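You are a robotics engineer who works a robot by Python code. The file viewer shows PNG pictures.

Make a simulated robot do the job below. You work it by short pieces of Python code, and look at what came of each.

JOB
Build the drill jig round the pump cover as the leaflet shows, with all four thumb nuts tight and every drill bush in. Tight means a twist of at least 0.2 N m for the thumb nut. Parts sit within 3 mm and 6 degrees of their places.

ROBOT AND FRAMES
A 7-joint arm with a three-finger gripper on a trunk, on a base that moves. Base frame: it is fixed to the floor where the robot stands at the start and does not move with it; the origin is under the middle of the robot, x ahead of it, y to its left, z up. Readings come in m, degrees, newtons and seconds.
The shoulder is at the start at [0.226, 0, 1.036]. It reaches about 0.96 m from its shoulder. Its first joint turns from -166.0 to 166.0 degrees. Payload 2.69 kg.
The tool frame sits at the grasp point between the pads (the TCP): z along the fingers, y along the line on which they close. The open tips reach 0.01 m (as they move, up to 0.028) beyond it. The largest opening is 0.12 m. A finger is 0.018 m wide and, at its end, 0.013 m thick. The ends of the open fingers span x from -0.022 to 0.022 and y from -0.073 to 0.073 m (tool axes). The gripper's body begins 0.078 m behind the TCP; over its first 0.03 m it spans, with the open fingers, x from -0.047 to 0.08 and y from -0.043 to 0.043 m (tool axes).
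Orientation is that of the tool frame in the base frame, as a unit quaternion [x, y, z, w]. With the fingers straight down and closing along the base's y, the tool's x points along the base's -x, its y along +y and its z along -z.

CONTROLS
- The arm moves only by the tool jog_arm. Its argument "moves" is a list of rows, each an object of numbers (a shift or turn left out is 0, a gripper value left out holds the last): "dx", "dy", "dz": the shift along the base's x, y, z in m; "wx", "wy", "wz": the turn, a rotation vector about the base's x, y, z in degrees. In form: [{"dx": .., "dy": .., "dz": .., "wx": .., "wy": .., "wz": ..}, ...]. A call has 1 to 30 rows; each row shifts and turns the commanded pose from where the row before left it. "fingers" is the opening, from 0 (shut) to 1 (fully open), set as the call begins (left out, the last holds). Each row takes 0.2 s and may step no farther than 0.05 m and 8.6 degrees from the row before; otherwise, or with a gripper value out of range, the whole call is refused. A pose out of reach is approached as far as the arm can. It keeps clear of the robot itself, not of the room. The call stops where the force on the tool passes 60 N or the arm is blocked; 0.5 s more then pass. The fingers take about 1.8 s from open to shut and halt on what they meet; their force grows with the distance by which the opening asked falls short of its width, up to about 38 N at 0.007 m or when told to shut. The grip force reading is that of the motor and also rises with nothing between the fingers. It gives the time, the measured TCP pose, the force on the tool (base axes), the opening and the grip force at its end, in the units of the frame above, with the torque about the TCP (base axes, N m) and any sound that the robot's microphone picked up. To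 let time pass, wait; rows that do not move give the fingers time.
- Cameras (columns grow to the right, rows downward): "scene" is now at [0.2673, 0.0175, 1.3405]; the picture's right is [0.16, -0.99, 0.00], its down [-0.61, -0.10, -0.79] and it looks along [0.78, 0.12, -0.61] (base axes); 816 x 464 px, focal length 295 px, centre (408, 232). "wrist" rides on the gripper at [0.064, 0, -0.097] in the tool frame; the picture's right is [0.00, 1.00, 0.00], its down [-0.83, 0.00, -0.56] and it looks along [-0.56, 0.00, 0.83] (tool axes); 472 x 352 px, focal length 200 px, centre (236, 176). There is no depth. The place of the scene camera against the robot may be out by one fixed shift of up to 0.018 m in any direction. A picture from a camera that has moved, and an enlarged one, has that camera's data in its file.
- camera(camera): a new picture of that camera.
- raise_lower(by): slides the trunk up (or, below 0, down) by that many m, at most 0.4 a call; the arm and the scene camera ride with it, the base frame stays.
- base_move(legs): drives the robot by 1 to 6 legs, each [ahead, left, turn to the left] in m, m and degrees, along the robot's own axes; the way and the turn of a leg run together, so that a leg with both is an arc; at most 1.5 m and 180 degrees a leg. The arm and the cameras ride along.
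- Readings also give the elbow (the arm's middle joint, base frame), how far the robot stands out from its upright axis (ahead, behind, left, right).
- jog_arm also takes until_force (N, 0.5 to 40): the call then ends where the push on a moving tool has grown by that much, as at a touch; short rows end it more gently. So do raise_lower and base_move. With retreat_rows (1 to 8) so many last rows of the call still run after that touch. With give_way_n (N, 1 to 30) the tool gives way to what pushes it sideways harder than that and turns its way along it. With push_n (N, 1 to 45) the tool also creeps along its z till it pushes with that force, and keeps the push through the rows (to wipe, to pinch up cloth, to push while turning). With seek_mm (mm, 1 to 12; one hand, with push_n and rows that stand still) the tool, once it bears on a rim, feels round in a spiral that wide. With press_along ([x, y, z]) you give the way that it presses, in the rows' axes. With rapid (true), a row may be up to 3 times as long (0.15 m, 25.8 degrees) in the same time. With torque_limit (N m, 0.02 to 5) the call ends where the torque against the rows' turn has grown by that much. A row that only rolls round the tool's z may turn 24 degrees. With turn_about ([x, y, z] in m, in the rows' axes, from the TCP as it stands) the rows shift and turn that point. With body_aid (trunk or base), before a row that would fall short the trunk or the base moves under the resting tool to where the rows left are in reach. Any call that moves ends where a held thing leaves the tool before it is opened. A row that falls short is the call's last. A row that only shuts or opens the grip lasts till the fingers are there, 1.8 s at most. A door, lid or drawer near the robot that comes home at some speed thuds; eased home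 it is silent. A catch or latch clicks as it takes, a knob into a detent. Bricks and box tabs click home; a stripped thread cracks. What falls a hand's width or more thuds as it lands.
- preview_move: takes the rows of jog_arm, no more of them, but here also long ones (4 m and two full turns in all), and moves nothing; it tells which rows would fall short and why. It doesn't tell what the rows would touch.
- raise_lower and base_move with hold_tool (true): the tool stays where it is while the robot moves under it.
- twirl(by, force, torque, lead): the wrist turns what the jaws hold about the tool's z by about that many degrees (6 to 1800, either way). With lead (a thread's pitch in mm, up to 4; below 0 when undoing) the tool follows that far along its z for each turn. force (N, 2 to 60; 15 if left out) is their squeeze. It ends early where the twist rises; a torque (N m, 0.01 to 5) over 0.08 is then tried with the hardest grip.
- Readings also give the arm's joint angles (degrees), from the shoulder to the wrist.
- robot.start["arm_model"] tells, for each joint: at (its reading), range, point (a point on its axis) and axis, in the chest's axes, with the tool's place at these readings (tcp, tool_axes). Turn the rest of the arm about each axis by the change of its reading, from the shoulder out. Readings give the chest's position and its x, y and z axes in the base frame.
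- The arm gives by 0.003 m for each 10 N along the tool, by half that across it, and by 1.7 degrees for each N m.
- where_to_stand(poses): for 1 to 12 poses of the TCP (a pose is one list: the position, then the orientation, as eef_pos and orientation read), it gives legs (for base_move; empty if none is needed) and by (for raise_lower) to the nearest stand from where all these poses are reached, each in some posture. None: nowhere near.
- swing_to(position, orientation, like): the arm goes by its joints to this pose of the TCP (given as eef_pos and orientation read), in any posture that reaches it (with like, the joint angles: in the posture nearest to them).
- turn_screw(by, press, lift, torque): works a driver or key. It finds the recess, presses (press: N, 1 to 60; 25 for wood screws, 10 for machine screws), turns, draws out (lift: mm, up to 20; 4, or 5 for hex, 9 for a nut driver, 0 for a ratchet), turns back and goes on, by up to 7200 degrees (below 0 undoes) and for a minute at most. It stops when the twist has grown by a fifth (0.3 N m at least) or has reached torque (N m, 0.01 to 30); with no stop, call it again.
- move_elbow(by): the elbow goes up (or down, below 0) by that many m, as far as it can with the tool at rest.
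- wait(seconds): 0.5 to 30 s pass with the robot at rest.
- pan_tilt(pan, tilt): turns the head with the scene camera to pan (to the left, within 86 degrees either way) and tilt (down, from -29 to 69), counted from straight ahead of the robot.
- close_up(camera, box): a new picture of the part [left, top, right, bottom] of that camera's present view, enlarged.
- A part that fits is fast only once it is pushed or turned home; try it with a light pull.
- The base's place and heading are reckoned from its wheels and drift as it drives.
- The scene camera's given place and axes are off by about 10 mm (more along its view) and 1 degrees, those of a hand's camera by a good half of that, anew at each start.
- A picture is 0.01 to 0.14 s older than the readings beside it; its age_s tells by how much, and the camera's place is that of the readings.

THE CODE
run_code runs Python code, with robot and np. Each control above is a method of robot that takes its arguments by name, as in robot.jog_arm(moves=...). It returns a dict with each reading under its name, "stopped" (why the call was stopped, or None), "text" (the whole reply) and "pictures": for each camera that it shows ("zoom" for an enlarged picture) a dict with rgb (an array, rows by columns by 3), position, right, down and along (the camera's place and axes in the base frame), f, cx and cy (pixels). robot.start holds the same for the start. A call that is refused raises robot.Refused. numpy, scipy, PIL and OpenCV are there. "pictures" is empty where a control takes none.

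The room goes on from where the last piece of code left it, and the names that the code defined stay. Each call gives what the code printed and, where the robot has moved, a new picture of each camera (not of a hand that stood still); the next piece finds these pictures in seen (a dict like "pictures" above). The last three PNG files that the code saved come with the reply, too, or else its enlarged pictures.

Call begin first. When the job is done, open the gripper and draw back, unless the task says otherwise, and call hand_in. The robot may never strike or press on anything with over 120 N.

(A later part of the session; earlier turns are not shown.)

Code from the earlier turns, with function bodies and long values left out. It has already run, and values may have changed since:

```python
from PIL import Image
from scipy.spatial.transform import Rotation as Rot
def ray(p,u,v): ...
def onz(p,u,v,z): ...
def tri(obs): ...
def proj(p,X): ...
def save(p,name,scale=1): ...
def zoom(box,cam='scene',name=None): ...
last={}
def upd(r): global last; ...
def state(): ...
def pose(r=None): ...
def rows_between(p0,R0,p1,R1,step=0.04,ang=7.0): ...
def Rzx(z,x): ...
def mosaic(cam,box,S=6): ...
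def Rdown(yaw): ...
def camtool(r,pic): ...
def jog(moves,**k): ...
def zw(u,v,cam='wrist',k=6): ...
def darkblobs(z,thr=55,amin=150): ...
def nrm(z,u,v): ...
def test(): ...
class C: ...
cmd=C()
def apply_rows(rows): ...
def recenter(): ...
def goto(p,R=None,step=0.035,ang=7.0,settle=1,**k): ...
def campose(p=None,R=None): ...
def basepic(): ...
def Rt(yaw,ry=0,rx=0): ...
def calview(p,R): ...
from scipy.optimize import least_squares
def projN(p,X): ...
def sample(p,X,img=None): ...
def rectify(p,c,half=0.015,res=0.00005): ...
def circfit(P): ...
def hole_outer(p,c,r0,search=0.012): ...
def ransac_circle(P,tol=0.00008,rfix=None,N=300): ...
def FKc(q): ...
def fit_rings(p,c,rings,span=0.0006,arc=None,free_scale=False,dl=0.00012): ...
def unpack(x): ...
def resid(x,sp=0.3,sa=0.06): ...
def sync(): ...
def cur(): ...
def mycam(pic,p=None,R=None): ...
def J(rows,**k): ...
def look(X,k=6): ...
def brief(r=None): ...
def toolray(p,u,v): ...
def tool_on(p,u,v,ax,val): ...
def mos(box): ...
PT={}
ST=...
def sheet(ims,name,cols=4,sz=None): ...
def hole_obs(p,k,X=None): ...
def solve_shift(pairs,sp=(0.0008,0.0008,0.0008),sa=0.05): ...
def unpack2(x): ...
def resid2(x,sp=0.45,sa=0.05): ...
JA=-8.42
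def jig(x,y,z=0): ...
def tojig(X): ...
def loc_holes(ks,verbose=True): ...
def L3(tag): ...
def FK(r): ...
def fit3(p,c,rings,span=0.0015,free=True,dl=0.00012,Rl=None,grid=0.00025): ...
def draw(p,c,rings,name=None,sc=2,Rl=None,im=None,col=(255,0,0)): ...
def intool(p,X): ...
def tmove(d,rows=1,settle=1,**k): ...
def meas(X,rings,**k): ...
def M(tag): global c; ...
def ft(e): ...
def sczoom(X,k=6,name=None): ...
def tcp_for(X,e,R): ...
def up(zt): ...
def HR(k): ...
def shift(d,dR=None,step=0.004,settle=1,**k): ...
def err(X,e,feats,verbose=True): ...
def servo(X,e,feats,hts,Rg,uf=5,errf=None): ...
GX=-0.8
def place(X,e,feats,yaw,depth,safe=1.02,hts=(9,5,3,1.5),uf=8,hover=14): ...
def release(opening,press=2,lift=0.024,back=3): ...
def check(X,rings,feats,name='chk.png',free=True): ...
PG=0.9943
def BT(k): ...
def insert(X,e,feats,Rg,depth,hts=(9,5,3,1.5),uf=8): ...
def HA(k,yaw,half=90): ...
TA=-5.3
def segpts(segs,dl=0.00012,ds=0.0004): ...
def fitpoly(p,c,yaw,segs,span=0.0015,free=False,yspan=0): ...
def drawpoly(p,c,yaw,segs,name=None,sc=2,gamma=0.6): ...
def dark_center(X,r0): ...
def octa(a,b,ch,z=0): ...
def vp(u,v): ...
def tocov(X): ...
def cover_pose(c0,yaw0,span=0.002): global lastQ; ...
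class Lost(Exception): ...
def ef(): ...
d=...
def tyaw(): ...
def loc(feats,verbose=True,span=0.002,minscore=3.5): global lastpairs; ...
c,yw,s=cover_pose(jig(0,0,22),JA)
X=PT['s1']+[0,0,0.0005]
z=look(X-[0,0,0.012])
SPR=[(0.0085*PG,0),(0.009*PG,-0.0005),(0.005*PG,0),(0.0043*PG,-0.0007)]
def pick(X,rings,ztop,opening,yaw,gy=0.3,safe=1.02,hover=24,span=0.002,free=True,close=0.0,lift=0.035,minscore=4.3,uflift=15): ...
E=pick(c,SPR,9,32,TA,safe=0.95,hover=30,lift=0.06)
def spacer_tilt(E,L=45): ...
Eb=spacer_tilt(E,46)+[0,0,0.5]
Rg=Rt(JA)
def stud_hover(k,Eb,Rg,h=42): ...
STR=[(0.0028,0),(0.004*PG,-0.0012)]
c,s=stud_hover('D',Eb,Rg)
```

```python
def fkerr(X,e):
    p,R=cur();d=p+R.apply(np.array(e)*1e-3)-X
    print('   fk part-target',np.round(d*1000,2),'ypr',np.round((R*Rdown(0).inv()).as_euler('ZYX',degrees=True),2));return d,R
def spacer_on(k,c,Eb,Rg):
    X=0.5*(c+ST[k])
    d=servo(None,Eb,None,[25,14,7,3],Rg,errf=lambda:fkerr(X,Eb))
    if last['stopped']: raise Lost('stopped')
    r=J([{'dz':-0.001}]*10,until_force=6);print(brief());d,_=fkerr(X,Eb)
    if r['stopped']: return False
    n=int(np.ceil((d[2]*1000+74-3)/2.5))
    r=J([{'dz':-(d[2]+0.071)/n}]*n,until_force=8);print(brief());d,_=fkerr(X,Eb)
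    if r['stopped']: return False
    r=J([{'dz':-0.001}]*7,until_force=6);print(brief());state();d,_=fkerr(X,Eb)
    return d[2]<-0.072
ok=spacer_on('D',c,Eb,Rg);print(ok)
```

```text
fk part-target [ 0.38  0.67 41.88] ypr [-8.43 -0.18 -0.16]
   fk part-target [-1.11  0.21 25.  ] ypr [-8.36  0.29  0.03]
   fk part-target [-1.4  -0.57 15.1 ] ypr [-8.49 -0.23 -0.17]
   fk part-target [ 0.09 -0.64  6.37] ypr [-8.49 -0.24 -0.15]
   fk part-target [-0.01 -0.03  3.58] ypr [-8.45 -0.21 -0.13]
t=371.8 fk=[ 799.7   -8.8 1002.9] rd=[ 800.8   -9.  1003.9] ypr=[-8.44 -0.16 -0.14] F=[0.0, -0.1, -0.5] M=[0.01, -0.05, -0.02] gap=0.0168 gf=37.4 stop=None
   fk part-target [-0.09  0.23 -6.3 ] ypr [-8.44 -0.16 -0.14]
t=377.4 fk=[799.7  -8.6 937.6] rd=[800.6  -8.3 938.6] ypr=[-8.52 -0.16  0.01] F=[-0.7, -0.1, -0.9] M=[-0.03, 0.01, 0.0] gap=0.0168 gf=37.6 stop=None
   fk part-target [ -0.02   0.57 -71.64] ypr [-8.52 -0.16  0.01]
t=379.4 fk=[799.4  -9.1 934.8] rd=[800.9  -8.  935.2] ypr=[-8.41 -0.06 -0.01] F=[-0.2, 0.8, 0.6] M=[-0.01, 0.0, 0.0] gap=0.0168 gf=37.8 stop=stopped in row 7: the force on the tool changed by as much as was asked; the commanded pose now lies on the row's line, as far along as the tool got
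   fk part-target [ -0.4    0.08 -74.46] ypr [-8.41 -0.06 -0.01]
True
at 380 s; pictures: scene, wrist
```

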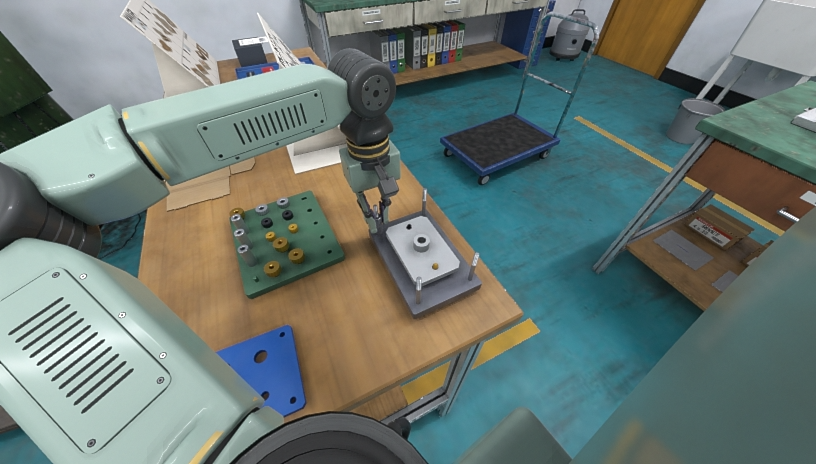

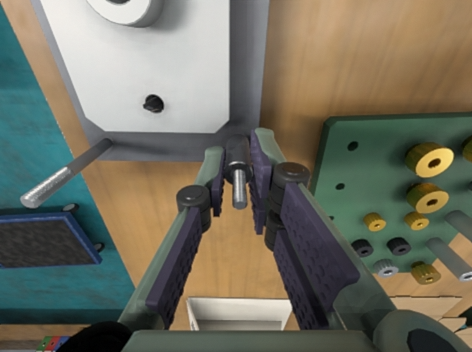

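```python
release(30,press=0,back=0,lift=0.056)
def do_spacer(X,k):
    global E,Eb
    E=pick(X,SPR,9,32,TA,safe=1.03,hover=30,lift=0.06)
    Eb=spacer_tilt(E,46)+[0,0,0.5]
    if np.linalg.norm(Eb[:2]-E[:2])>1.2: raise Lost('tilted')
    c,s=stud_hover(k,Eb,Rt(JA))
    if s<3.2 or np.linalg.norm(c-ST[k])>0.0015: raise Lost('stud?')
    ok=spacer_on(k,c,Eb,Rt(JA));print('seated',ok)
    if not ok: raise Lost('not seated')
    release(30,press=0,back=0,lift=0.056)
do_spacer(PT['s2']+[0,0,0.0015],'C')
```

```text
open t=380.6 fk=[799.4  -9.1 934.8] rd=[800.9  -7.9 935.2] ypr=[-8.41 -0.06 -0.01] F=[-0.19, 0.14, -0.34] M=[0.0, -0.03, 0.02] gap=0.0298 gf=0.0 stop=None
t=383.8 fk=[799.4  -9.2 991.7] rd=[801.6  -9.1 991.2] ypr=[-8.42 -0.1  -0.03] F=[-0.2, -0.3, 0.4] M=[-0.01, 0.02, 0.0] gap=0.0298 gf=0.1 stop=None
   pick err [ 0.38 -1.36 28.11] score 5.6 X [879.6 225.7 912.6]
   pick err [ 1.09 -0.37 18.82] score 5.3 X [879.7 225.9 913.4]
   pick err [0.13 0.27 9.65] score 5.4 X [879.8 225.1 913.3]
   pick err [-0.06  0.36  1.05] score 5.8 X [879.6 225.4 912.9]
closed t=392.9 fk=[878.7 225.5 922.9] rd=[879.5 226.3 921.7] ypr=[-5.38 -0.08  0.17] F=[-0.04, 0.35, -0.04] M=[-0.03, 0.02, -0.01] gap=0.0169 gf=37.9 stop=None
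t=394.1 fk=[878.7 224.9 934.9] rd=[878.2 225.2 933.3] ypr=[-5.37 -0.19  0.12] F=[0.2, -0.1, -1.3] M=[-0.01, -0.01, -0.01] gap=0.0169 gf=37.7 stop=None
t=395.0 fk=[878.4 225.4 983.4] rd=[879.3 226.1 983.4] ypr=[-5.48 -0.12  0.07] F=[0.1, 0.7, -0.6] M=[0.0, 0.02, -0.03] gap=0.0169 gf=37.9 stop=None
in hand [-0.9486  0.034   9.9335] 5.634295463562012
bottom [-0.9803 -0.0647 55.4334] 4.218580722808838
stud C [ 87.09 -51.87  74.  ] 4.209043502807617
   fk part-target [ 0.08  0.74 42.25] ypr [-8.3   0.54 -0.19]
   fk part-target [ 0.86  0.93 25.8 ] ypr [-8.43 -0.21  0.04]
   fk part-target [ 0.23  0.84 14.38] ypr [-8.29 -0.16  0.02]
   fk part-target [-0.02  0.58  7.63] ypr [-8.38 -0.19 -0.03]
   fk part-target [0.21 0.66 3.27] ypr [-8.28 -0.18 -0.06]
t=405.7 fk=[ 783.5 -111.3 1004.5] rd=[ 785.6 -111.7 1005.2] ypr=[-8.37 -0.26  0.03] F=[0.9, -0.2, -0.7] M=[0.0, 0.01, 0.01] gap=0.0169 gf=37.6 stop=None
   fk part-target [-0.63  0.24 -5.67] ypr [-8.37 -0.26  0.03]
t=411.6 fk=[ 784.2 -111.   939.1] rd=[ 784.6 -111.4  939.8] ypr=[-8.28 -0.23  0.03] F=[0.4, 0.6, -0.5] M=[0.04, 0.0, -0.02] gap=0.0169 gf=38.2 stop=None
   fk part-target [  0.05   0.54 -71.04] ypr [-8.28 -0.23  0.03]
t=413.6 fk=[ 784.4 -111.2  936.6] rd=[ 785.6 -110.4  936.1] ypr=[-8.3  -0.2  -0.01] F=[-0.6, -0.3, -0.1] M=[0.0, 0.0, -0.01] gap=0.0169 gf=38.1 stop=stopped in row 7: the force on the tool changed by as much as was asked; the commanded pose now lies on the row's line, as far along as the tool got
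   fk part-target [  0.14   0.37 -73.51] ypr [-8.3  -0.2  -0.01]
seated True
open t=414.8 fk=[ 784.6 -111.3  936.2] rd=[ 785.7 -110.5  936.1] ypr=[-8.6  -0.2  -0.04] F=[0.01, 0.06, -0.31] M=[0.01, 0.0, 0.01] gap=0.0301 gf=0.0 stop=None
t=417.8 fk=[ 783.8 -111.3  993.2] rd=[ 783.8 -111.1  993.5] ypr=[-8.65 -0.16 -0.03] F=[-0.1, -0.5, -0.2] M=[0.02, -0.01, 0.0] gap=0.0301 gf=0.1 stop=None
at 418 s; pictures: scene, wrist, inhand.png, stud.png
```

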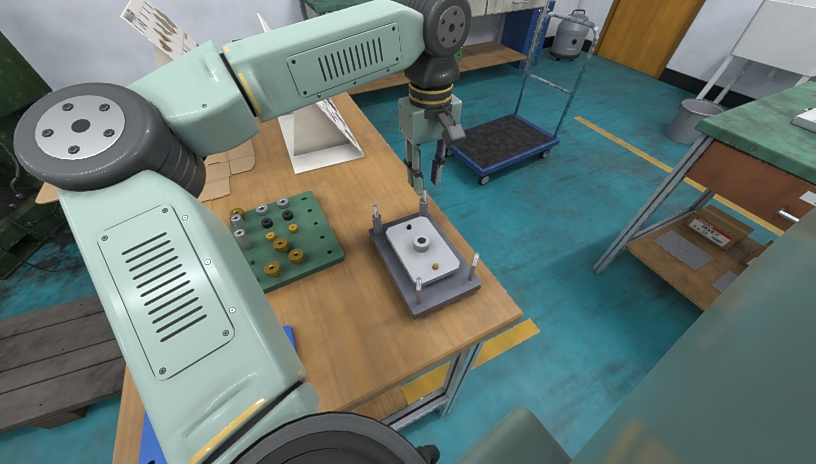

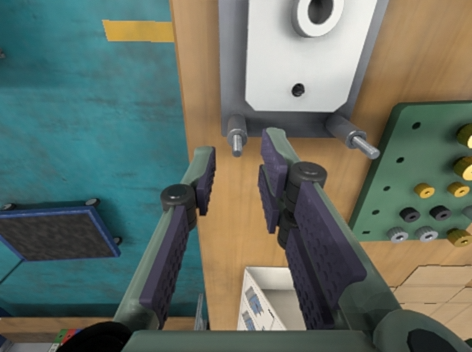

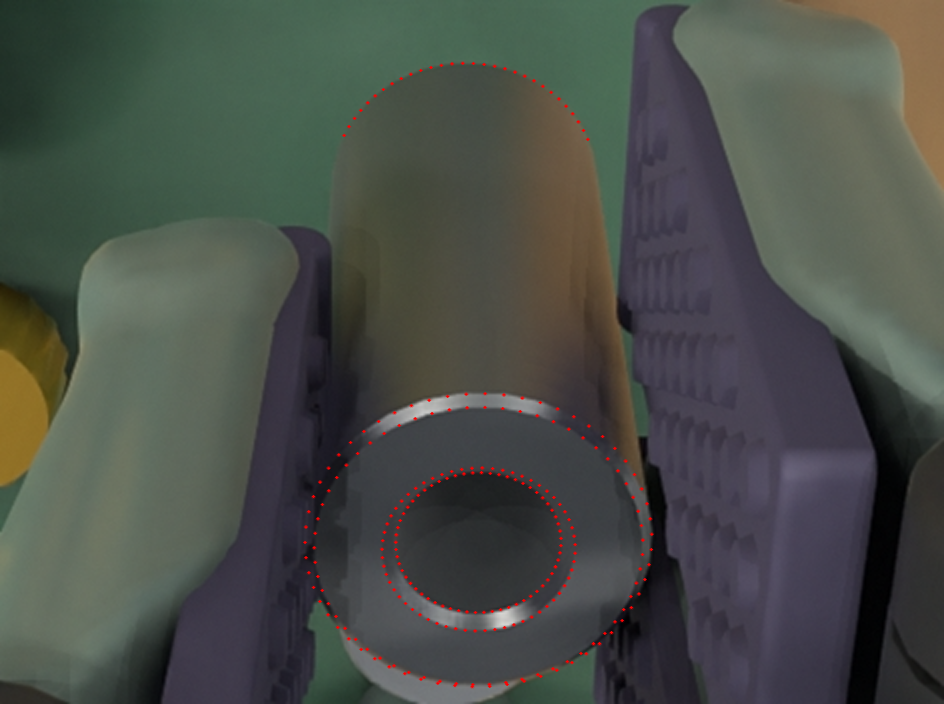

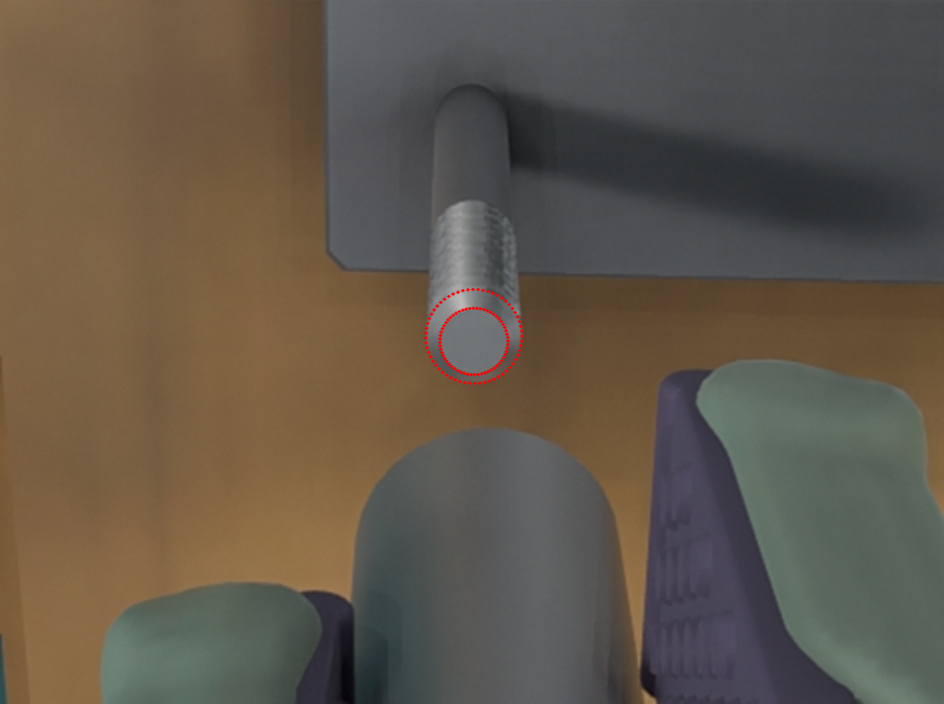

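```python
do_spacer(np.array([0.9246,0.2212,0.9125]),'A')
```

```text
pick err [ 0.02  3.02 31.4 ] score 5.6 X [924.6 221.  912.1]
   pick err [-0.5   0.26 18.22] score 4.9 X [924.2 221.5 911.7]
   pick err [-0.05 -0.79  9.58] score 5.1 X [924.4 220.9 912.1]
   pick err [ 0.31 -0.53 -0.1 ] score 6.0 X [924.4 220.8 912.1]
closed t=427.6 fk=[923.6 219.8 921. ] rd=[924.4 220.7 921.9] ypr=[-5.48  0.   -0.05] F=[-0.11, -0.07, 0.19] M=[0.0, 0.01, -0.04] gap=0.0167 gf=37.8 stop=None
t=428.8 fk=[923.6 220.1 931.9] rd=[923.  220.5 933.3] ypr=[-5.47 -0.01 -0.02] F=[0.3, -0.1, -0.2] M=[0.0, -0.02, 0.04] gap=0.0167 gf=37.8 stop=None
t=429.7 fk=[923.8 219.9 981.6] rd=[924.4 219.7 983.2] ypr=[-5.34 -0.01 -0.07] F=[-0.8, -0.1, -0.8] M=[0.01, 0.0, -0.01] gap=0.0167 gf=37.9 stop=None
in hand [-0.56   -0.2199  9.0037] 5.802345275878906
bottom [-0.7351  0.4909 54.5028] 3.8024606704711914
stud A [-88.45 -52.37  74.  ] 4.901528835296631
   fk part-target [ 0.97 -0.04 42.41] ypr [-8.52  0.27 -0.35]
   fk part-target [-0.27 -0.09 25.35] ypr [-8.61 -0.    0.17]
   fk part-target [-1.2   0.54 14.45] ypr [-8.66 -0.04  0.23]
   fk part-target [-0.47 -0.08  6.89] ypr [-8.65  0.06  0.18]
   fk part-target [0.51 0.42 3.57] ypr [-8.62 -0.04  0.14]
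t=440.4 fk=[ 610.9  -86.3 1002.5] rd=[ 611.1  -85.2 1003.5] ypr=[-8.15 -0.15 -0.26] F=[-2.5, -1.9, 0.7] M=[-0.07, 0.09, 0.01] gap=0.0167 gf=37.8 stop=None
   fk part-target [ 0.38  0.15 -6.8 ] ypr [-8.15 -0.15 -0.26]
t=445.9 fk=[610.7 -86.4 936.7] rd=[612.1 -86.4 937.3] ypr=[-8.22 -0.27 -0.08] F=[0.8, -0.4, -0.6] M=[0.01, 0.03, -0.01] gap=0.0167 gf=37.7 stop=None
   fk part-target [  0.33   0.17 -72.59] ypr [-8.22 -0.27 -0.08]
t=447.9 fk=[610.8 -86.4 934.5] rd=[610.9 -86.  935.9] ypr=[-8.12 -0.21 -0.06] F=[0.0, 0.1, -0.5] M=[-0.02, 0.0, 0.01] gap=0.0167 gf=38.0 stop=stopped in row 7: the force on the tool changed by as much as was asked; the commanded pose now lies on the row's line, as far along as the tool got
   fk part-target [  0.31   0.58 -73.92] ypr [-8.15 -0.28  0.01]
seated True
open t=448.9 fk=[610.7 -86.1 935.3] rd=[610.7 -86.1 938. ] ypr=[-8.15 -0.28  0.01] F=[-0.23, 0.11, -0.45] M=[0.0, 0.0, -0.01] gap=0.0298 gf=0.0 stop=None
t=451.7 fk=[611.  -86.8 992.3] rd=[613.8 -87.  993.5] ypr=[-8.1  -0.21 -0.09] F=[0.2, -0.2, 0.5] M=[0.01, -0.02, 0.0] gap=0.0298 gf=0.0 stop=None
at 452 s; pictures: scene, wrist, inhand.png, stud.png
```

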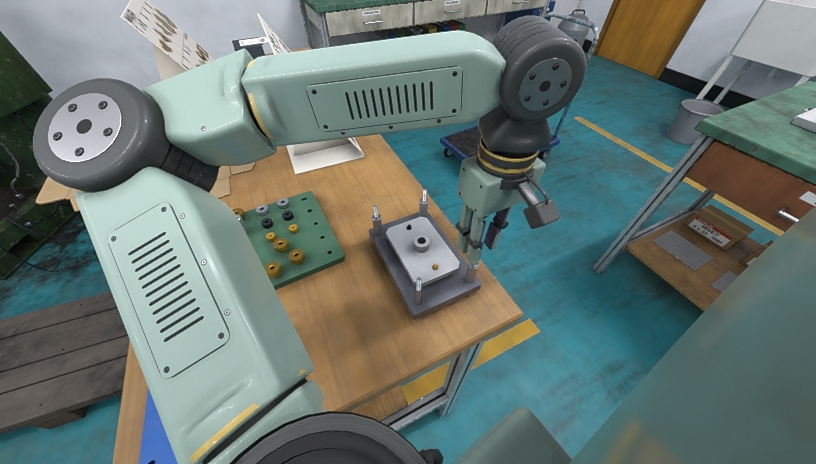

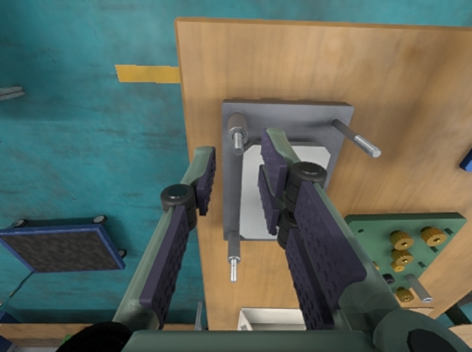

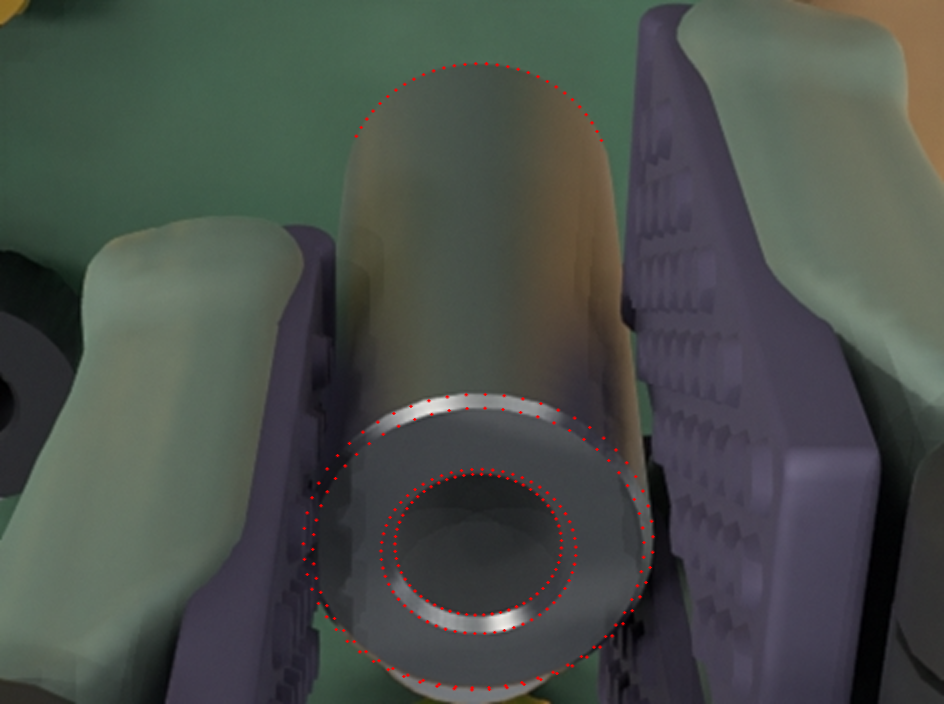

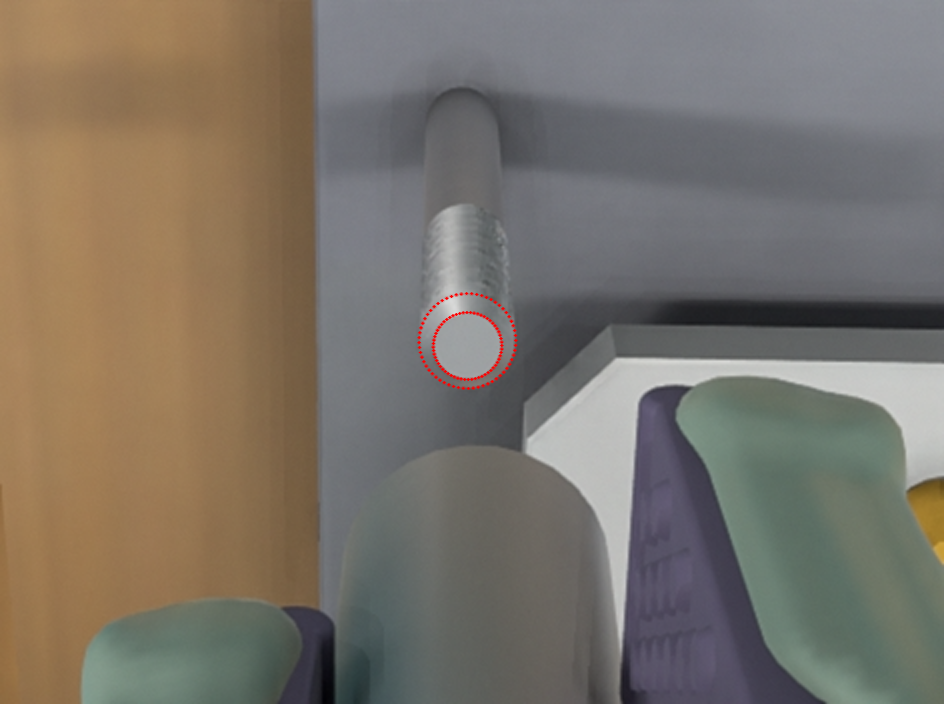

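```python
do_spacer(np.array([0.9693,0.2167,0.9122]),'B')
_=sczoom(jig(0,0,30),k=4.5,name='c.png')
```

```text
pick err [-0.03 -1.86 31.12] score 5.5 X [969.3 217.  910.7]
   pick err [ 0.18  0.09 18.05] score 5.1 X [969.4 217.3 910.9]
   pick err [-0.23  0.42  9.17] score 5.1 X [969.7 217.5 911.1]
   pick err [-0.04  0.4  -0.17] score 5.7 X [968.9 216.4 911. ]
closed t=462.4 fk=[968.5 216.8 919.1] rd=[968.4 216.9 919.3] ypr=[-5.25  0.32 -0.01] F=[0.1, -0.1, 0.13] M=[0.02, -0.01, -0.01] gap=0.0166 gf=37.4 stop=None
t=463.6 fk=[968.  217.4 930.9] rd=[969.  218.3 932.4] ypr=[-5.23  0.38  0.01] F=[0.1, 0.2, -0.7] M=[-0.03, -0.02, 0.03] gap=0.0166 gf=37.7 stop=None
t=464.8 fk=[968.2 216.6 979.1] rd=[968.4 216.2 980.7] ypr=[-5.22  0.34 -0.03] F=[0.4, 0.2, -1.0] M=[0.01, -0.02, 0.01] gap=0.0166 gf=37.9 stop=None
in hand [-1.0959  0.0006  8.1058] 5.746339321136475
bottom [-1.4664  0.0216 53.6036] 3.9485836029052734
stud B [-88.59  51.8   74.  ] 5.036778926849365
   fk part-target [ 1.77  0.3  42.32] ypr [-8.29  0.05 -0.21]
   fk part-target [ 0.73 -0.47 23.87] ypr [-8.31 -0.26  0.31]
   fk part-target [ 0.42  0.85 13.72] ypr [-8.23 -0.02 -0.16]
   fk part-target [-0.14  0.21  6.4 ] ypr [-8.32 -0.05 -0.09]
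   fk part-target [-0.14  0.33  2.92] ypr [-8.34 -0.07 -0.08]
t=475.4 fk=[ 625.1   17.3 1001.7] rd=[ 625.    16.8 1003. ] ypr=[-8.28 -0.04 -0.08] F=[-0.7, -0.6, -1.1] M=[-0.03, 0.0, -0.03] gap=0.0166 gf=37.6 stop=None
   fk part-target [-0.03  0.32 -6.61] ypr [-8.28 -0.04 -0.08]
t=481.1 fk=[625.1  17.1 937.7] rd=[626.2  17.2 938.2] ypr=[-8.22 -0.16 -0.22] F=[4.0, -1.1, 0.3] M=[0.0, -0.06, 0.01] gap=0.0166 gf=37.8 stop=None
   fk part-target [  0.04   0.   -70.62] ypr [-8.22 -0.16 -0.22]
t=483.0 fk=[624.9  17.1 933.8] rd=[625.8  17.1 935.4] ypr=[-8.39 -0.04 -0.06] F=[0.7, -0.4, -0.5] M=[0.0, -0.01, 0.01] gap=0.0166 gf=38.0 stop=stopped in row 7: the force on the tool changed by as much as was asked; the commanded pose now lies on the row's line, as far along as the tool got
   fk part-target [  0.01   0.74 -73.76] ypr [-8.35 -0.01 -0.15]
seated True
open t=484.2 fk=[625.7  17.6 934.5] rd=[626.3  17.4 935.1] ypr=[-8.23  0.06 -0.12] F=[-0.04, -0.11, -0.15] M=[-0.03, -0.01, 0.0] gap=0.03 gf=0.5 stop=None
t=486.9 fk=[624.7  17.4 991. ] rd=[626.3  17.4 992.4] ypr=[-8.39 -0.11 -0.1 ] F=[-0.5, -0.7, 0.7] M=[-0.03, 0.03, 0.01] gap=0.03 gf=0.1 stop=None
at 487 s; pictures: scene, wrist, inhand.png, stud.png, c.png
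```

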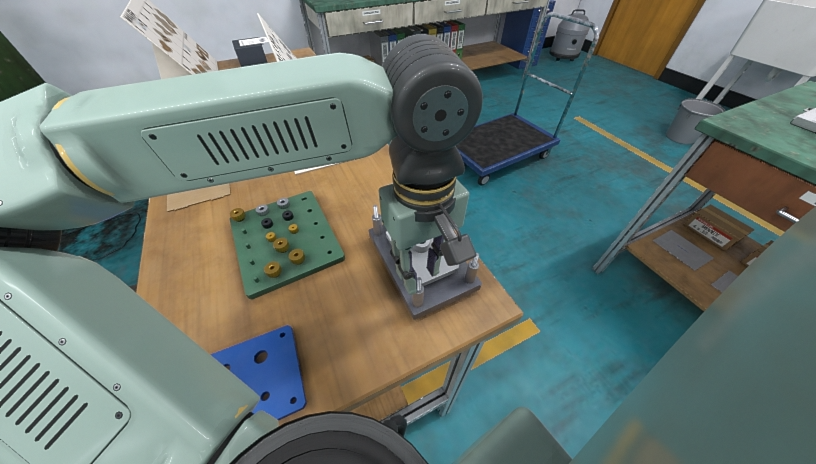

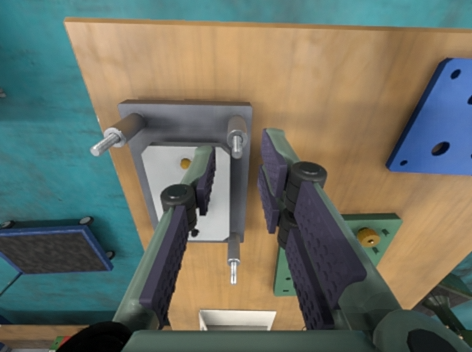

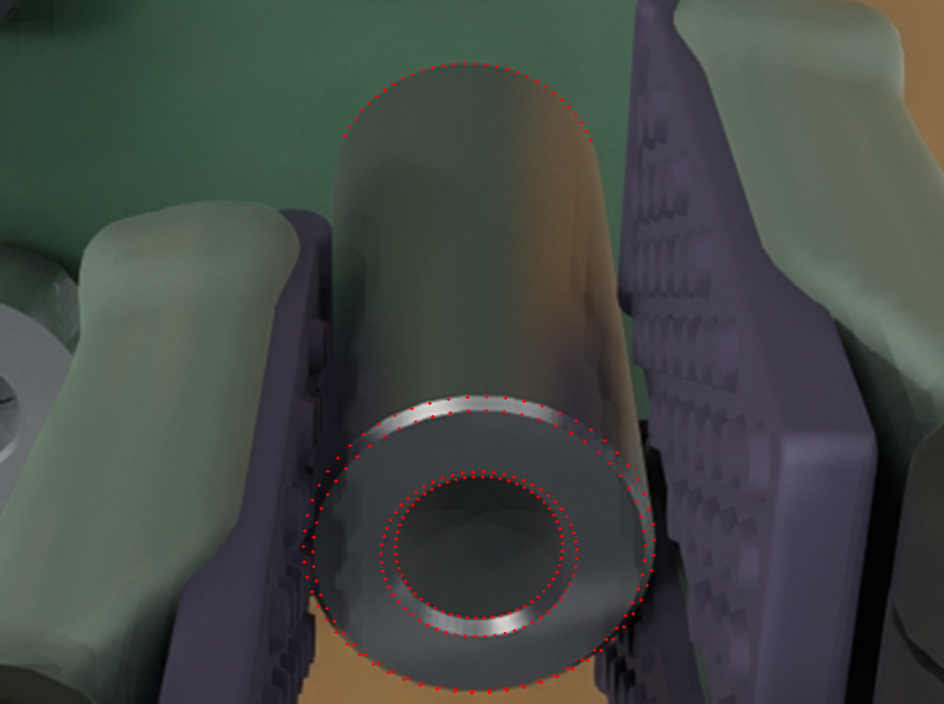

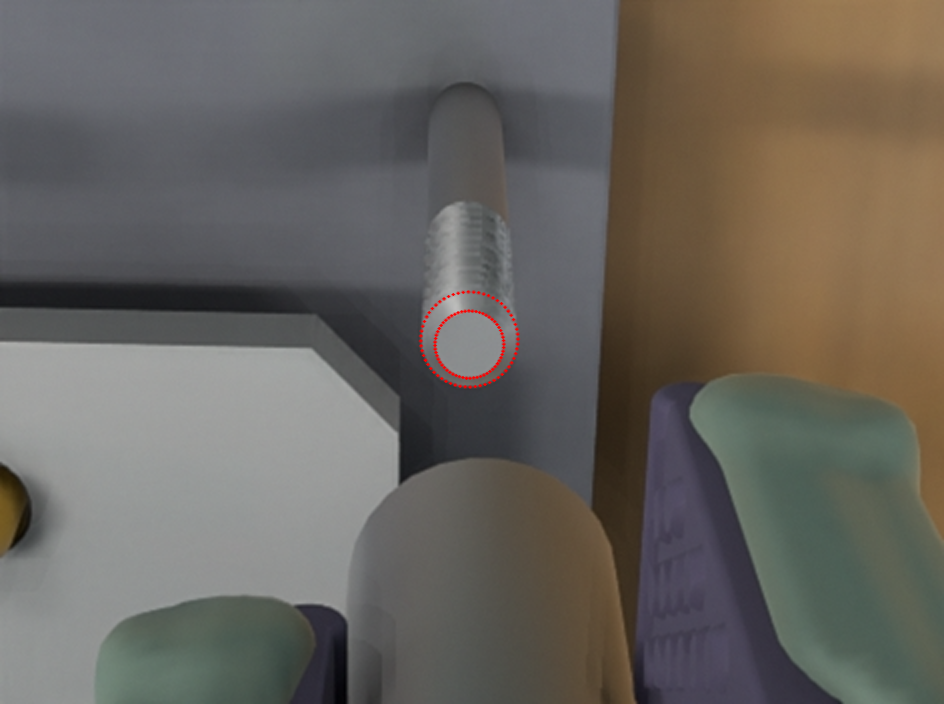

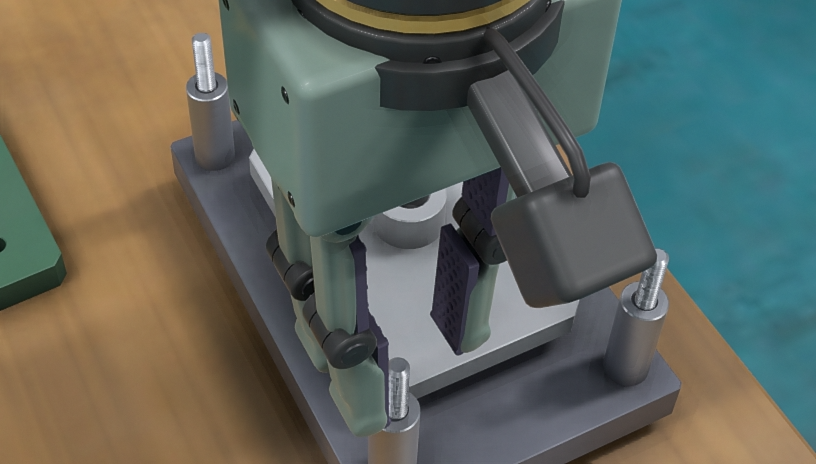

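```python
up(1.03)
rows=rows_between(cmd.p,cmd.R,np.array([0.70,0.15,1.04]),Rt(-10))+rows_between(np.array([0.70,0.15,1.04]),Rt(-10),np.array([0.655,0.32,1.02]),Rt(-10))
print(robot.preview_move(moves=rows)['text'])
r=J(rows+[{}]*2,fingers=1.0);print(brief(),r['joint angles'],r['elbow'])
robot.pan_tilt(pan=10,tilt=52)
B1m=mos([110,10,370,180]);Image.fromarray(B1m['rgb']).save('a.png')
```

```text
every row is in reach
t=490.2 fk=[ 654.9  318.2 1021.6] rd=[ 655.2  317.9 1021. ] ypr=[-10.15  -0.04   0.04] F=[-0.13, 0.91, -0.26] M=[-0.04, 0.01, -0.03] gap=0.1196 gf=0.0 stop=None [-99.2, 105.4, 50.2, 137.3, 49.5, 102.9, 142.2] [0.4042, 0.5572, 1.1574]
at 492 s; pictures: scene, wrist, a.png
```

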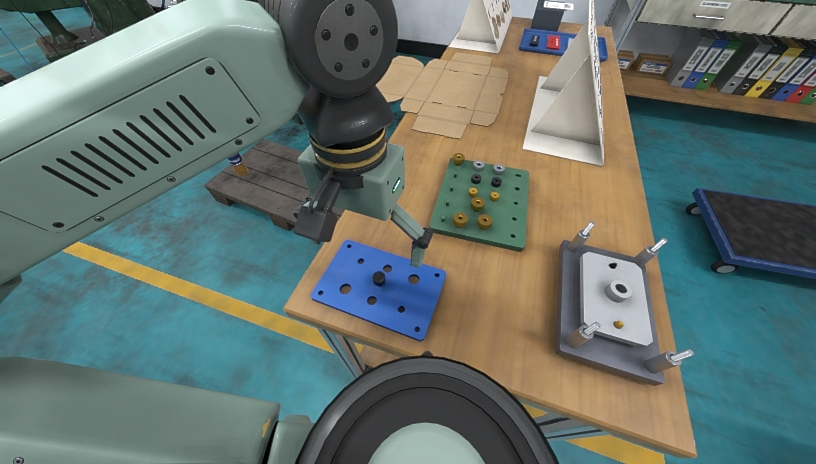

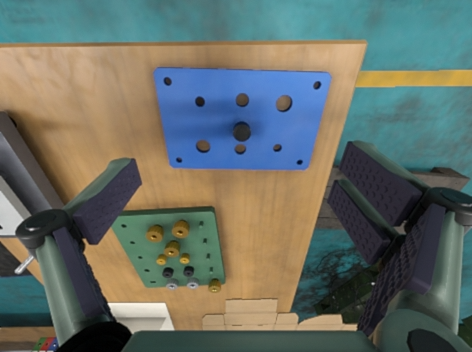

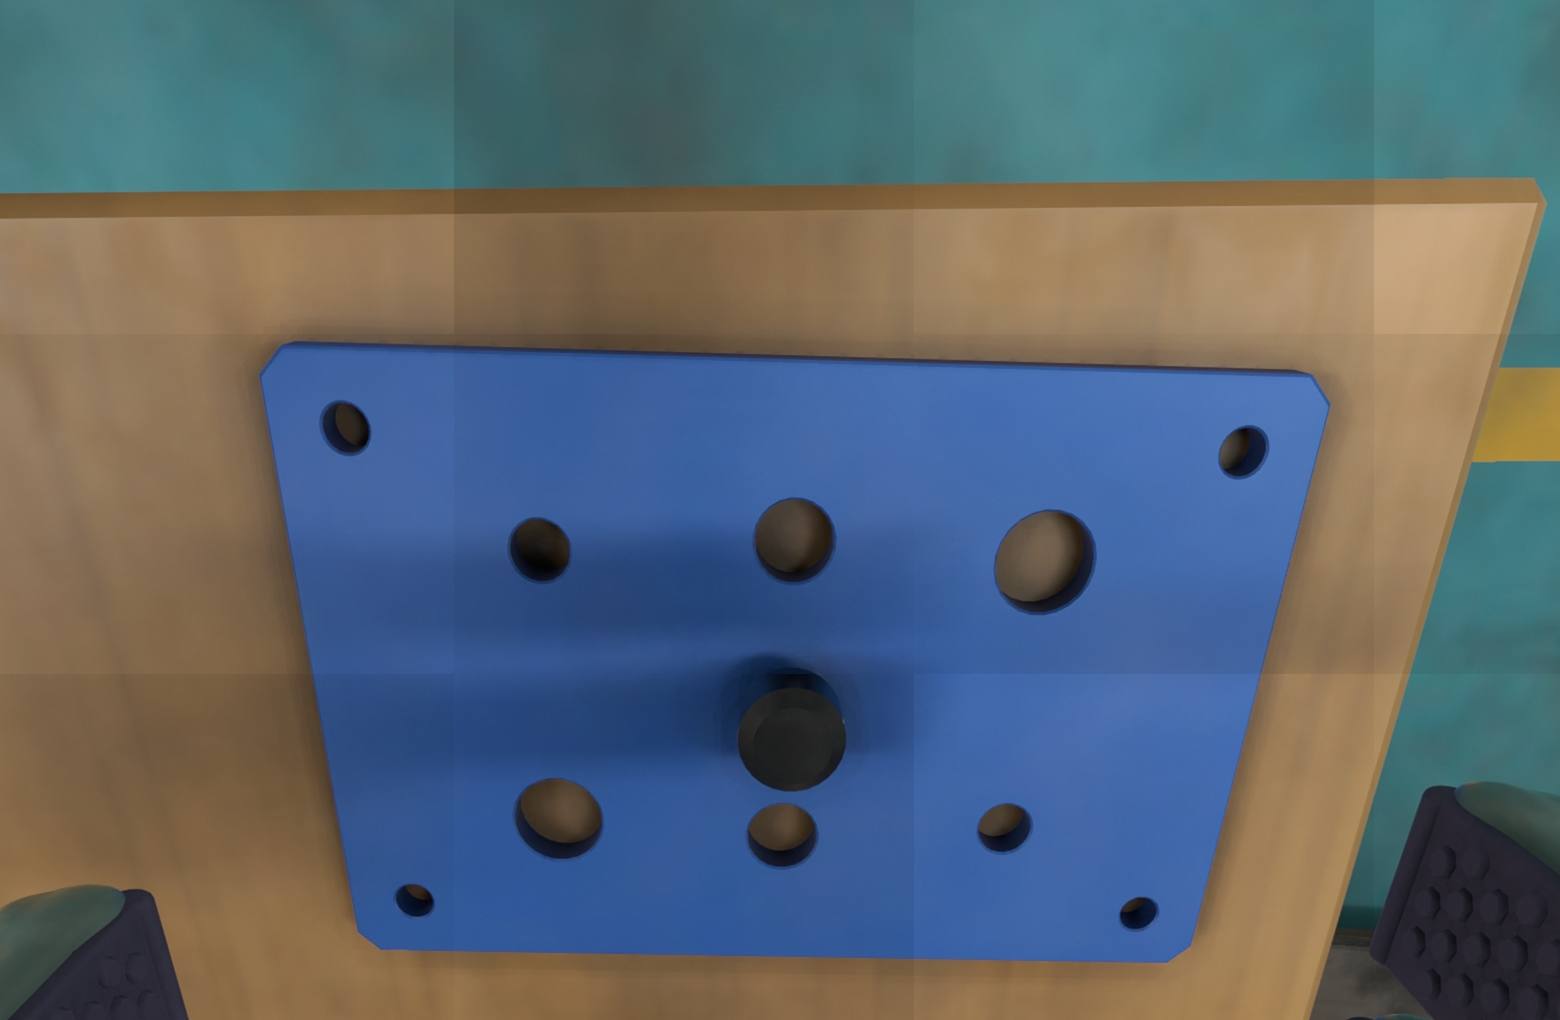

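```python
hp={'c1':(345,428,.005),'c2':(1243,452,.005),'c3':(415,900,.005),'c4':(1139,914,.005),'s1':(540,549,.0067),'m1':(794,540,.0087),'l1':(1045,562,.0107),'l2':(559,818,.0107),'m2':(783,835,.0087),'s2':(1005,828,.0067)}
zb=0.860;Q={}
for k_,(u,v,r_) in hp.items():
    X=onz(B1m,u,v,zb);c,s,ks=fit_rings(B1m,X,[(r_,0),(r_-0.0005,-0.0005)],span=0.0003,free_scale=True);Q[k_]=(c,r_*ks,s)
o_=B1m['position'];kk=0.176/np.mean([np.linalg.norm(Q['c1'][0]-Q['c2'][0]),np.linalg.norm(Q['c3'][0]-Q['c4'][0])])
Q={k_:(o_+(c-o_)*kk,r_*kk,s) for k_,(c,r_,s) in Q.items()}
pc=np.mean([Q[k_][0] for k_ in('c1','c2','c3','c4')],0);ex=Q['c1'][0]+Q['c3'][0]-Q['c2'][0]-Q['c4'][0];PA=np.degrees(np.arctan2(ex[1],ex[0]));print(pc,PA)
def topl(X): return Rot.from_euler('z',-PA,degrees=True).apply(X-pc)*1000
for k_,(c,r_,s) in Q.items(): print(k_,np.round(topl(c),2),round(r_*1000,2),round(s,1))
print([np.round(topl(onz(B1m,u,v,pc[2]))[:2],1).tolist() for u,v in [(260,376),(283,346),(1311,375),(1330,405),(1191,946),(1169,962),(382,949),(358,931)]])
for h in (26,28,30,32,34):
    a=onz(B1m,791.5,745,pc[2]+h*1e-3);print(h,np.round(topl(a),1),np.linalg.norm(onz(B1m,738,738,pc[2]+(h-3)*1e-3)-onz(B1m,846,738,pc[2]+(h-3)*1e-3)))
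_=sczoom(pc+[0,0,0.015],name='c.png')
z=look(pc+[0,0,0.03]);Image.fromarray((255*(np.asarray(z['rgb'])/255.)**0.55).astype(np.uint8)).resize((944,704),Image.BICUBIC).save('b.png')
```

```text
[0.6791 0.3212 0.8599] -100.39557719025535
c1 [ 87.98 -52.04   0.  ] 4.92 12.3
c2 [-87.97 -52.     0.  ] 4.93 12.6
c3 [88.02 52.04  0.  ] 4.77 10.2
c4 [-88.03  52.     0.  ] 4.85 11.2
s1 [ 52.   -30.03   0.  ] 6.54 10.4
m1 [ -0.09 -33.03   0.  ] 8.53 10.3
l1 [-52.04 -30.02   0.  ] 10.54 11.1
l2 [52.02 30.01  0.  ] 10.49 9.5
m2 [-0.05 33.02  0.  ] 8.52 9.7
s2 [-52.05  29.98   0.  ] 6.52 10.5
[[102.7, -60.8], [97.4, -65.9], [-97.5, -65.9], [-102.6, -60.8], [-102.8, 60.7], [-98.3, 65.4], [97.8, 65.6], [102.9, 60.6]]
26 [-0.   0.4 26. ] 0.021951054899171527
28 [ 0.1 -0.4 28. ] 0.02176249662553201
30 [ 0.2 -1.1 30. ] 0.021573938351892617
32 [ 0.3 -1.9 32. ] 0.021385380078253097
34 [ 0.4 -2.7 34. ] 0.021196821804613578
at 492 s; pictures: c.png, b.png
```

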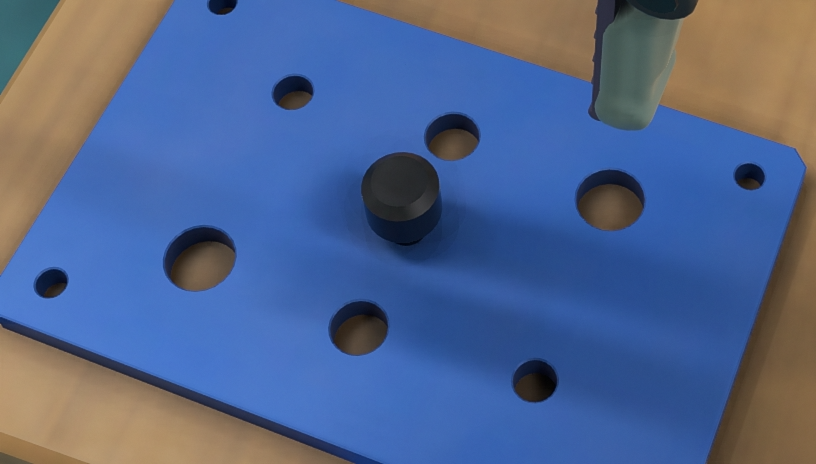

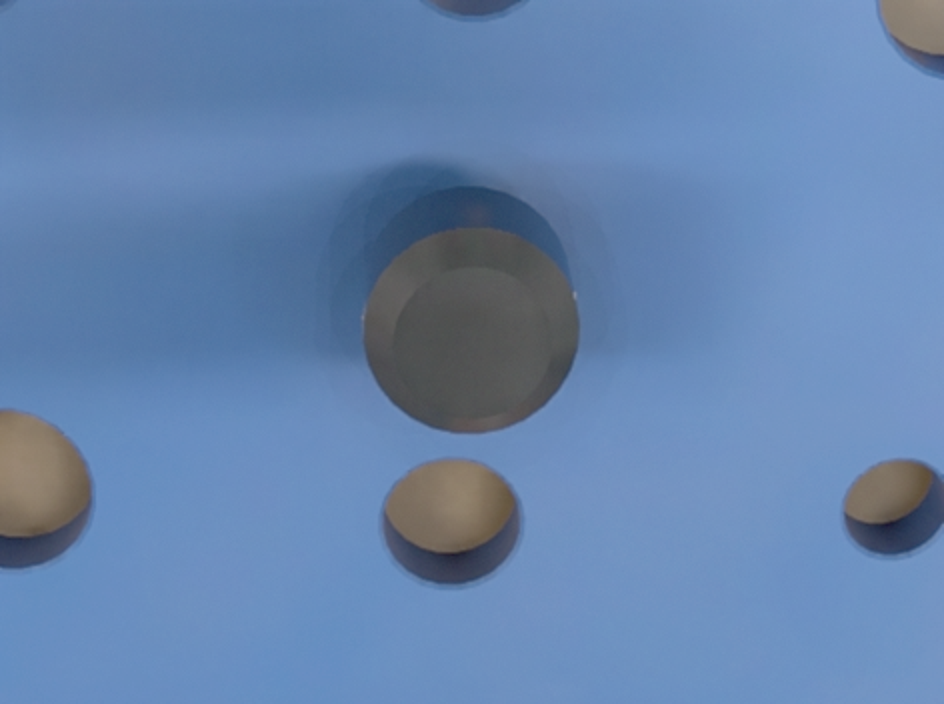

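```python
PH={'c1':(88,-52,4.9),'c2':(-88,-52,4.9),'c3':(88,52,4.9),'c4':(-88,52,4.9),'s1':(52,-30,6.54),'m1':(0,-33,8.53),'l1':(-52,-30,10.53),'l2':(52,30,10.53),'m2':(0,33,8.53),'s2':(-52,30,6.54)}
def PHR(k): r_=PH[k][2]*1e-3;return [(r_,0),(r_-0.0005,-0.0005)]
def plate_pose(c0,yaw0,ks=('c1','c2','c3','c4','m1'),span=0.002,full=True,minscore=6):
    ob=[];sc_=[]
    for k in ks:
        n=np.array([PH[k][0],PH[k][1],0])*1e-3;X=c0+Rot.from_euler('z',yaw0,degrees=True).apply(n);p=look(X)
        if p is None: continue
        c,s=fit3(p,X,PHR(k),span=span,free=False,grid=0.0003);sc_.append(float(round(s,1)))
        if s>minscore: ob.append((p,projN(p,c),n))
    if len(ob)<3: raise Lost(f'plate {sc_}')
    def f(x):
        R=Rot.from_euler('ZYX',[yaw0+x[3],x[4],x[5]],degrees=True)
        return np.r_[np.concatenate([projN(p,c0+x[:3]*1e-3+R.apply(n))-uv for p,uv,n in ob]),x[4:]*(0.05 if full else 100)]
    o=least_squares(f,np.zeros(6));x=o.x;rms=np.sqrt(np.mean(o.fun[:-2]**2))
    if rms>3: raise Lost(f'plate rms {rms} {sc_}')
    global lastob;lastob=ob
    return c0+x[:3]*1e-3,yaw0+x[3],np.round(x[4:],2),round(rms,2),sc_
Rg=Rt(PA+90);e=np.array([-0.9,0.1,32.5]);st={'X':pc.copy(),'yw':PA}
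def ef():
    c,yw,tl,rms,s=plate_pose(st['X'],st['yw'],full=False);st['X']=c;st['yw']=yw
    p,R=cur();d=p+R.apply(e*1e-3)-c
    print('   pick err',np.round(d*1000,2),s,rms,'X',np.round(c*1000,1),round(yw,2));return d,R
goto(np.r_[tcp_for(pc,e,Rg)[:2],0.98],Rg,fingers=38/120,settle=2);ef()
goto(tcp_for(st['X']+[0,0,0.04],e,Rg),Rg,step=0.025,settle=2)
d=servo(None,e,None,[25,12,0],Rg,errf=ef,uf=6)
for i in range(2):
    if np.linalg.norm(d[:2])>0.0007: shift(-d*0.8);d,_=ef()
print(brief(),last['joint angles'])
```

```text
Traceback (most recent call last):
  File "code79", line 24, in <module>
    goto(np.r_[tcp_for(pc,e,Rg)[:2],0.98],Rg,fingers=38/120,settle=2);ef()
                                                                      ~~^^
  File "code79", line 21, in ef
    c,yw,tl,rms,s=plate_pose(st['X'],st['yw'],full=False);st['X']=c;st['yw']=yw
                  ~~~~~~~~~~^^^^^^^^^^^^^^^^^^^^^^^^^^^^^
  File "code79", line 11, in plate_pose
    if len(ob)<3: raise Lost(f'plate {sc_}')
                  ^^^^^^^^^^^^^^^^^^^^^^^^^^
Lost: plate [6.7, 7.2, 5.3, 2.4, 5.9]
at 493 s; pictures: scene, wrist, 977_zoom.png, 978_zoom.png, 979_zoom.png
```

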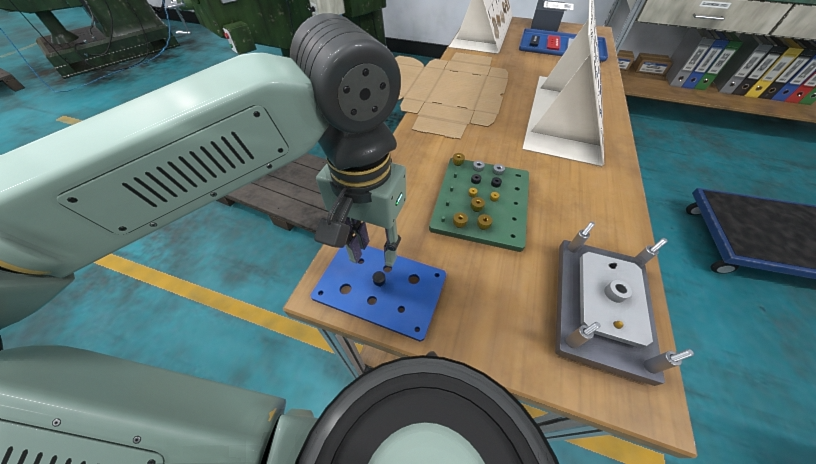

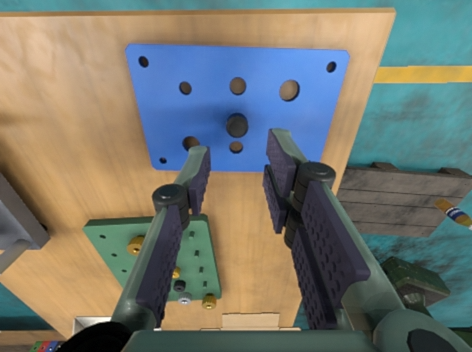

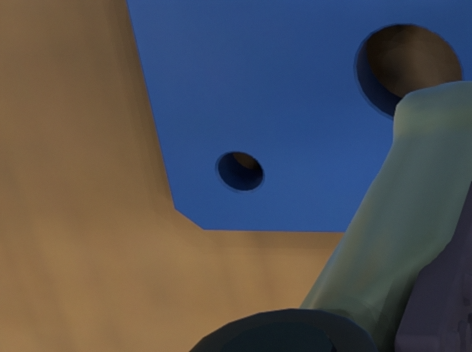

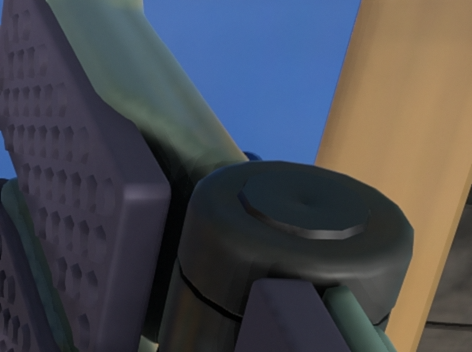

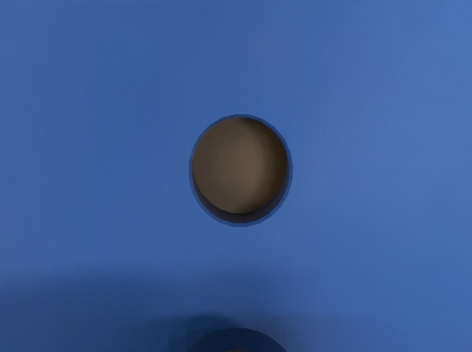

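```python
def ef():
    c,yw,tl,rms,s=plate_pose(st['X'],st['yw'],ks=('c1','c2','c3','m1'),full=False,minscore=4.5);st['X']=c;st['yw']=yw
    p,R=cur();d=p+R.apply(e*1e-3)-c
    print('   pick err',np.round(d*1000,2),s,rms,'X',np.round(c*1000,1),round(yw,2));return d,R
ef()
goto(tcp_for(st['X']+[0,0,0.04],e,Rg),Rg,step=0.025,settle=2)
d=servo(None,e,None,[25,12,0],Rg,errf=ef,uf=6)
for i in range(2):
    if np.linalg.norm(d[:2])>0.0007: shift(-d*0.8);d,_=ef()
print(brief(),last['joint angles'])
```

```text
pick err [-0.06 -0.46 86.71] [6.7, 6.9, 5.5, 5.8] 0.08 X [678.6 322.1 859.7] -100.39
   pick err [-1.42  1.51 40.06] [7.4, 7.8, 5.8, 5.9] 0.09 X [678.9 321.7 860. ] -100.43
   pick err [-0.01  0.53 24.83] [7.8, 7.9, 6.0, 6.1] 0.1 X [678.4 322.1 859.6] -100.42
   pick err [ 0.12  0.18 13.21] [8.0, 8.0, 5.8, 5.9] 0.08 X [678.5 321.7 859.7] -100.46
   pick err [-0.59 -0.15  0.87] [8.2, 8.4, 6.1, 5.9] 0.1 X [678.6 321.7 859.9] -100.48
t=497.6 fk=[677.1 321.5 893.2] rd=[678.  321.7 893. ] ypr=[-10.27   0.03   0.1 ] F=[-0.3, -0.4, -0.4] M=[-0.02, -0.01, 0.01] gap=0.0382 gf=0.0 stop=None [-97.3, 97.9, 72.2, 145.6, 70.9, 93.4, 140.7]
at 498 s; pictures: scene, wrist, 1002_zoom.png, 1003_zoom.png, 1004_zoom.png
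```

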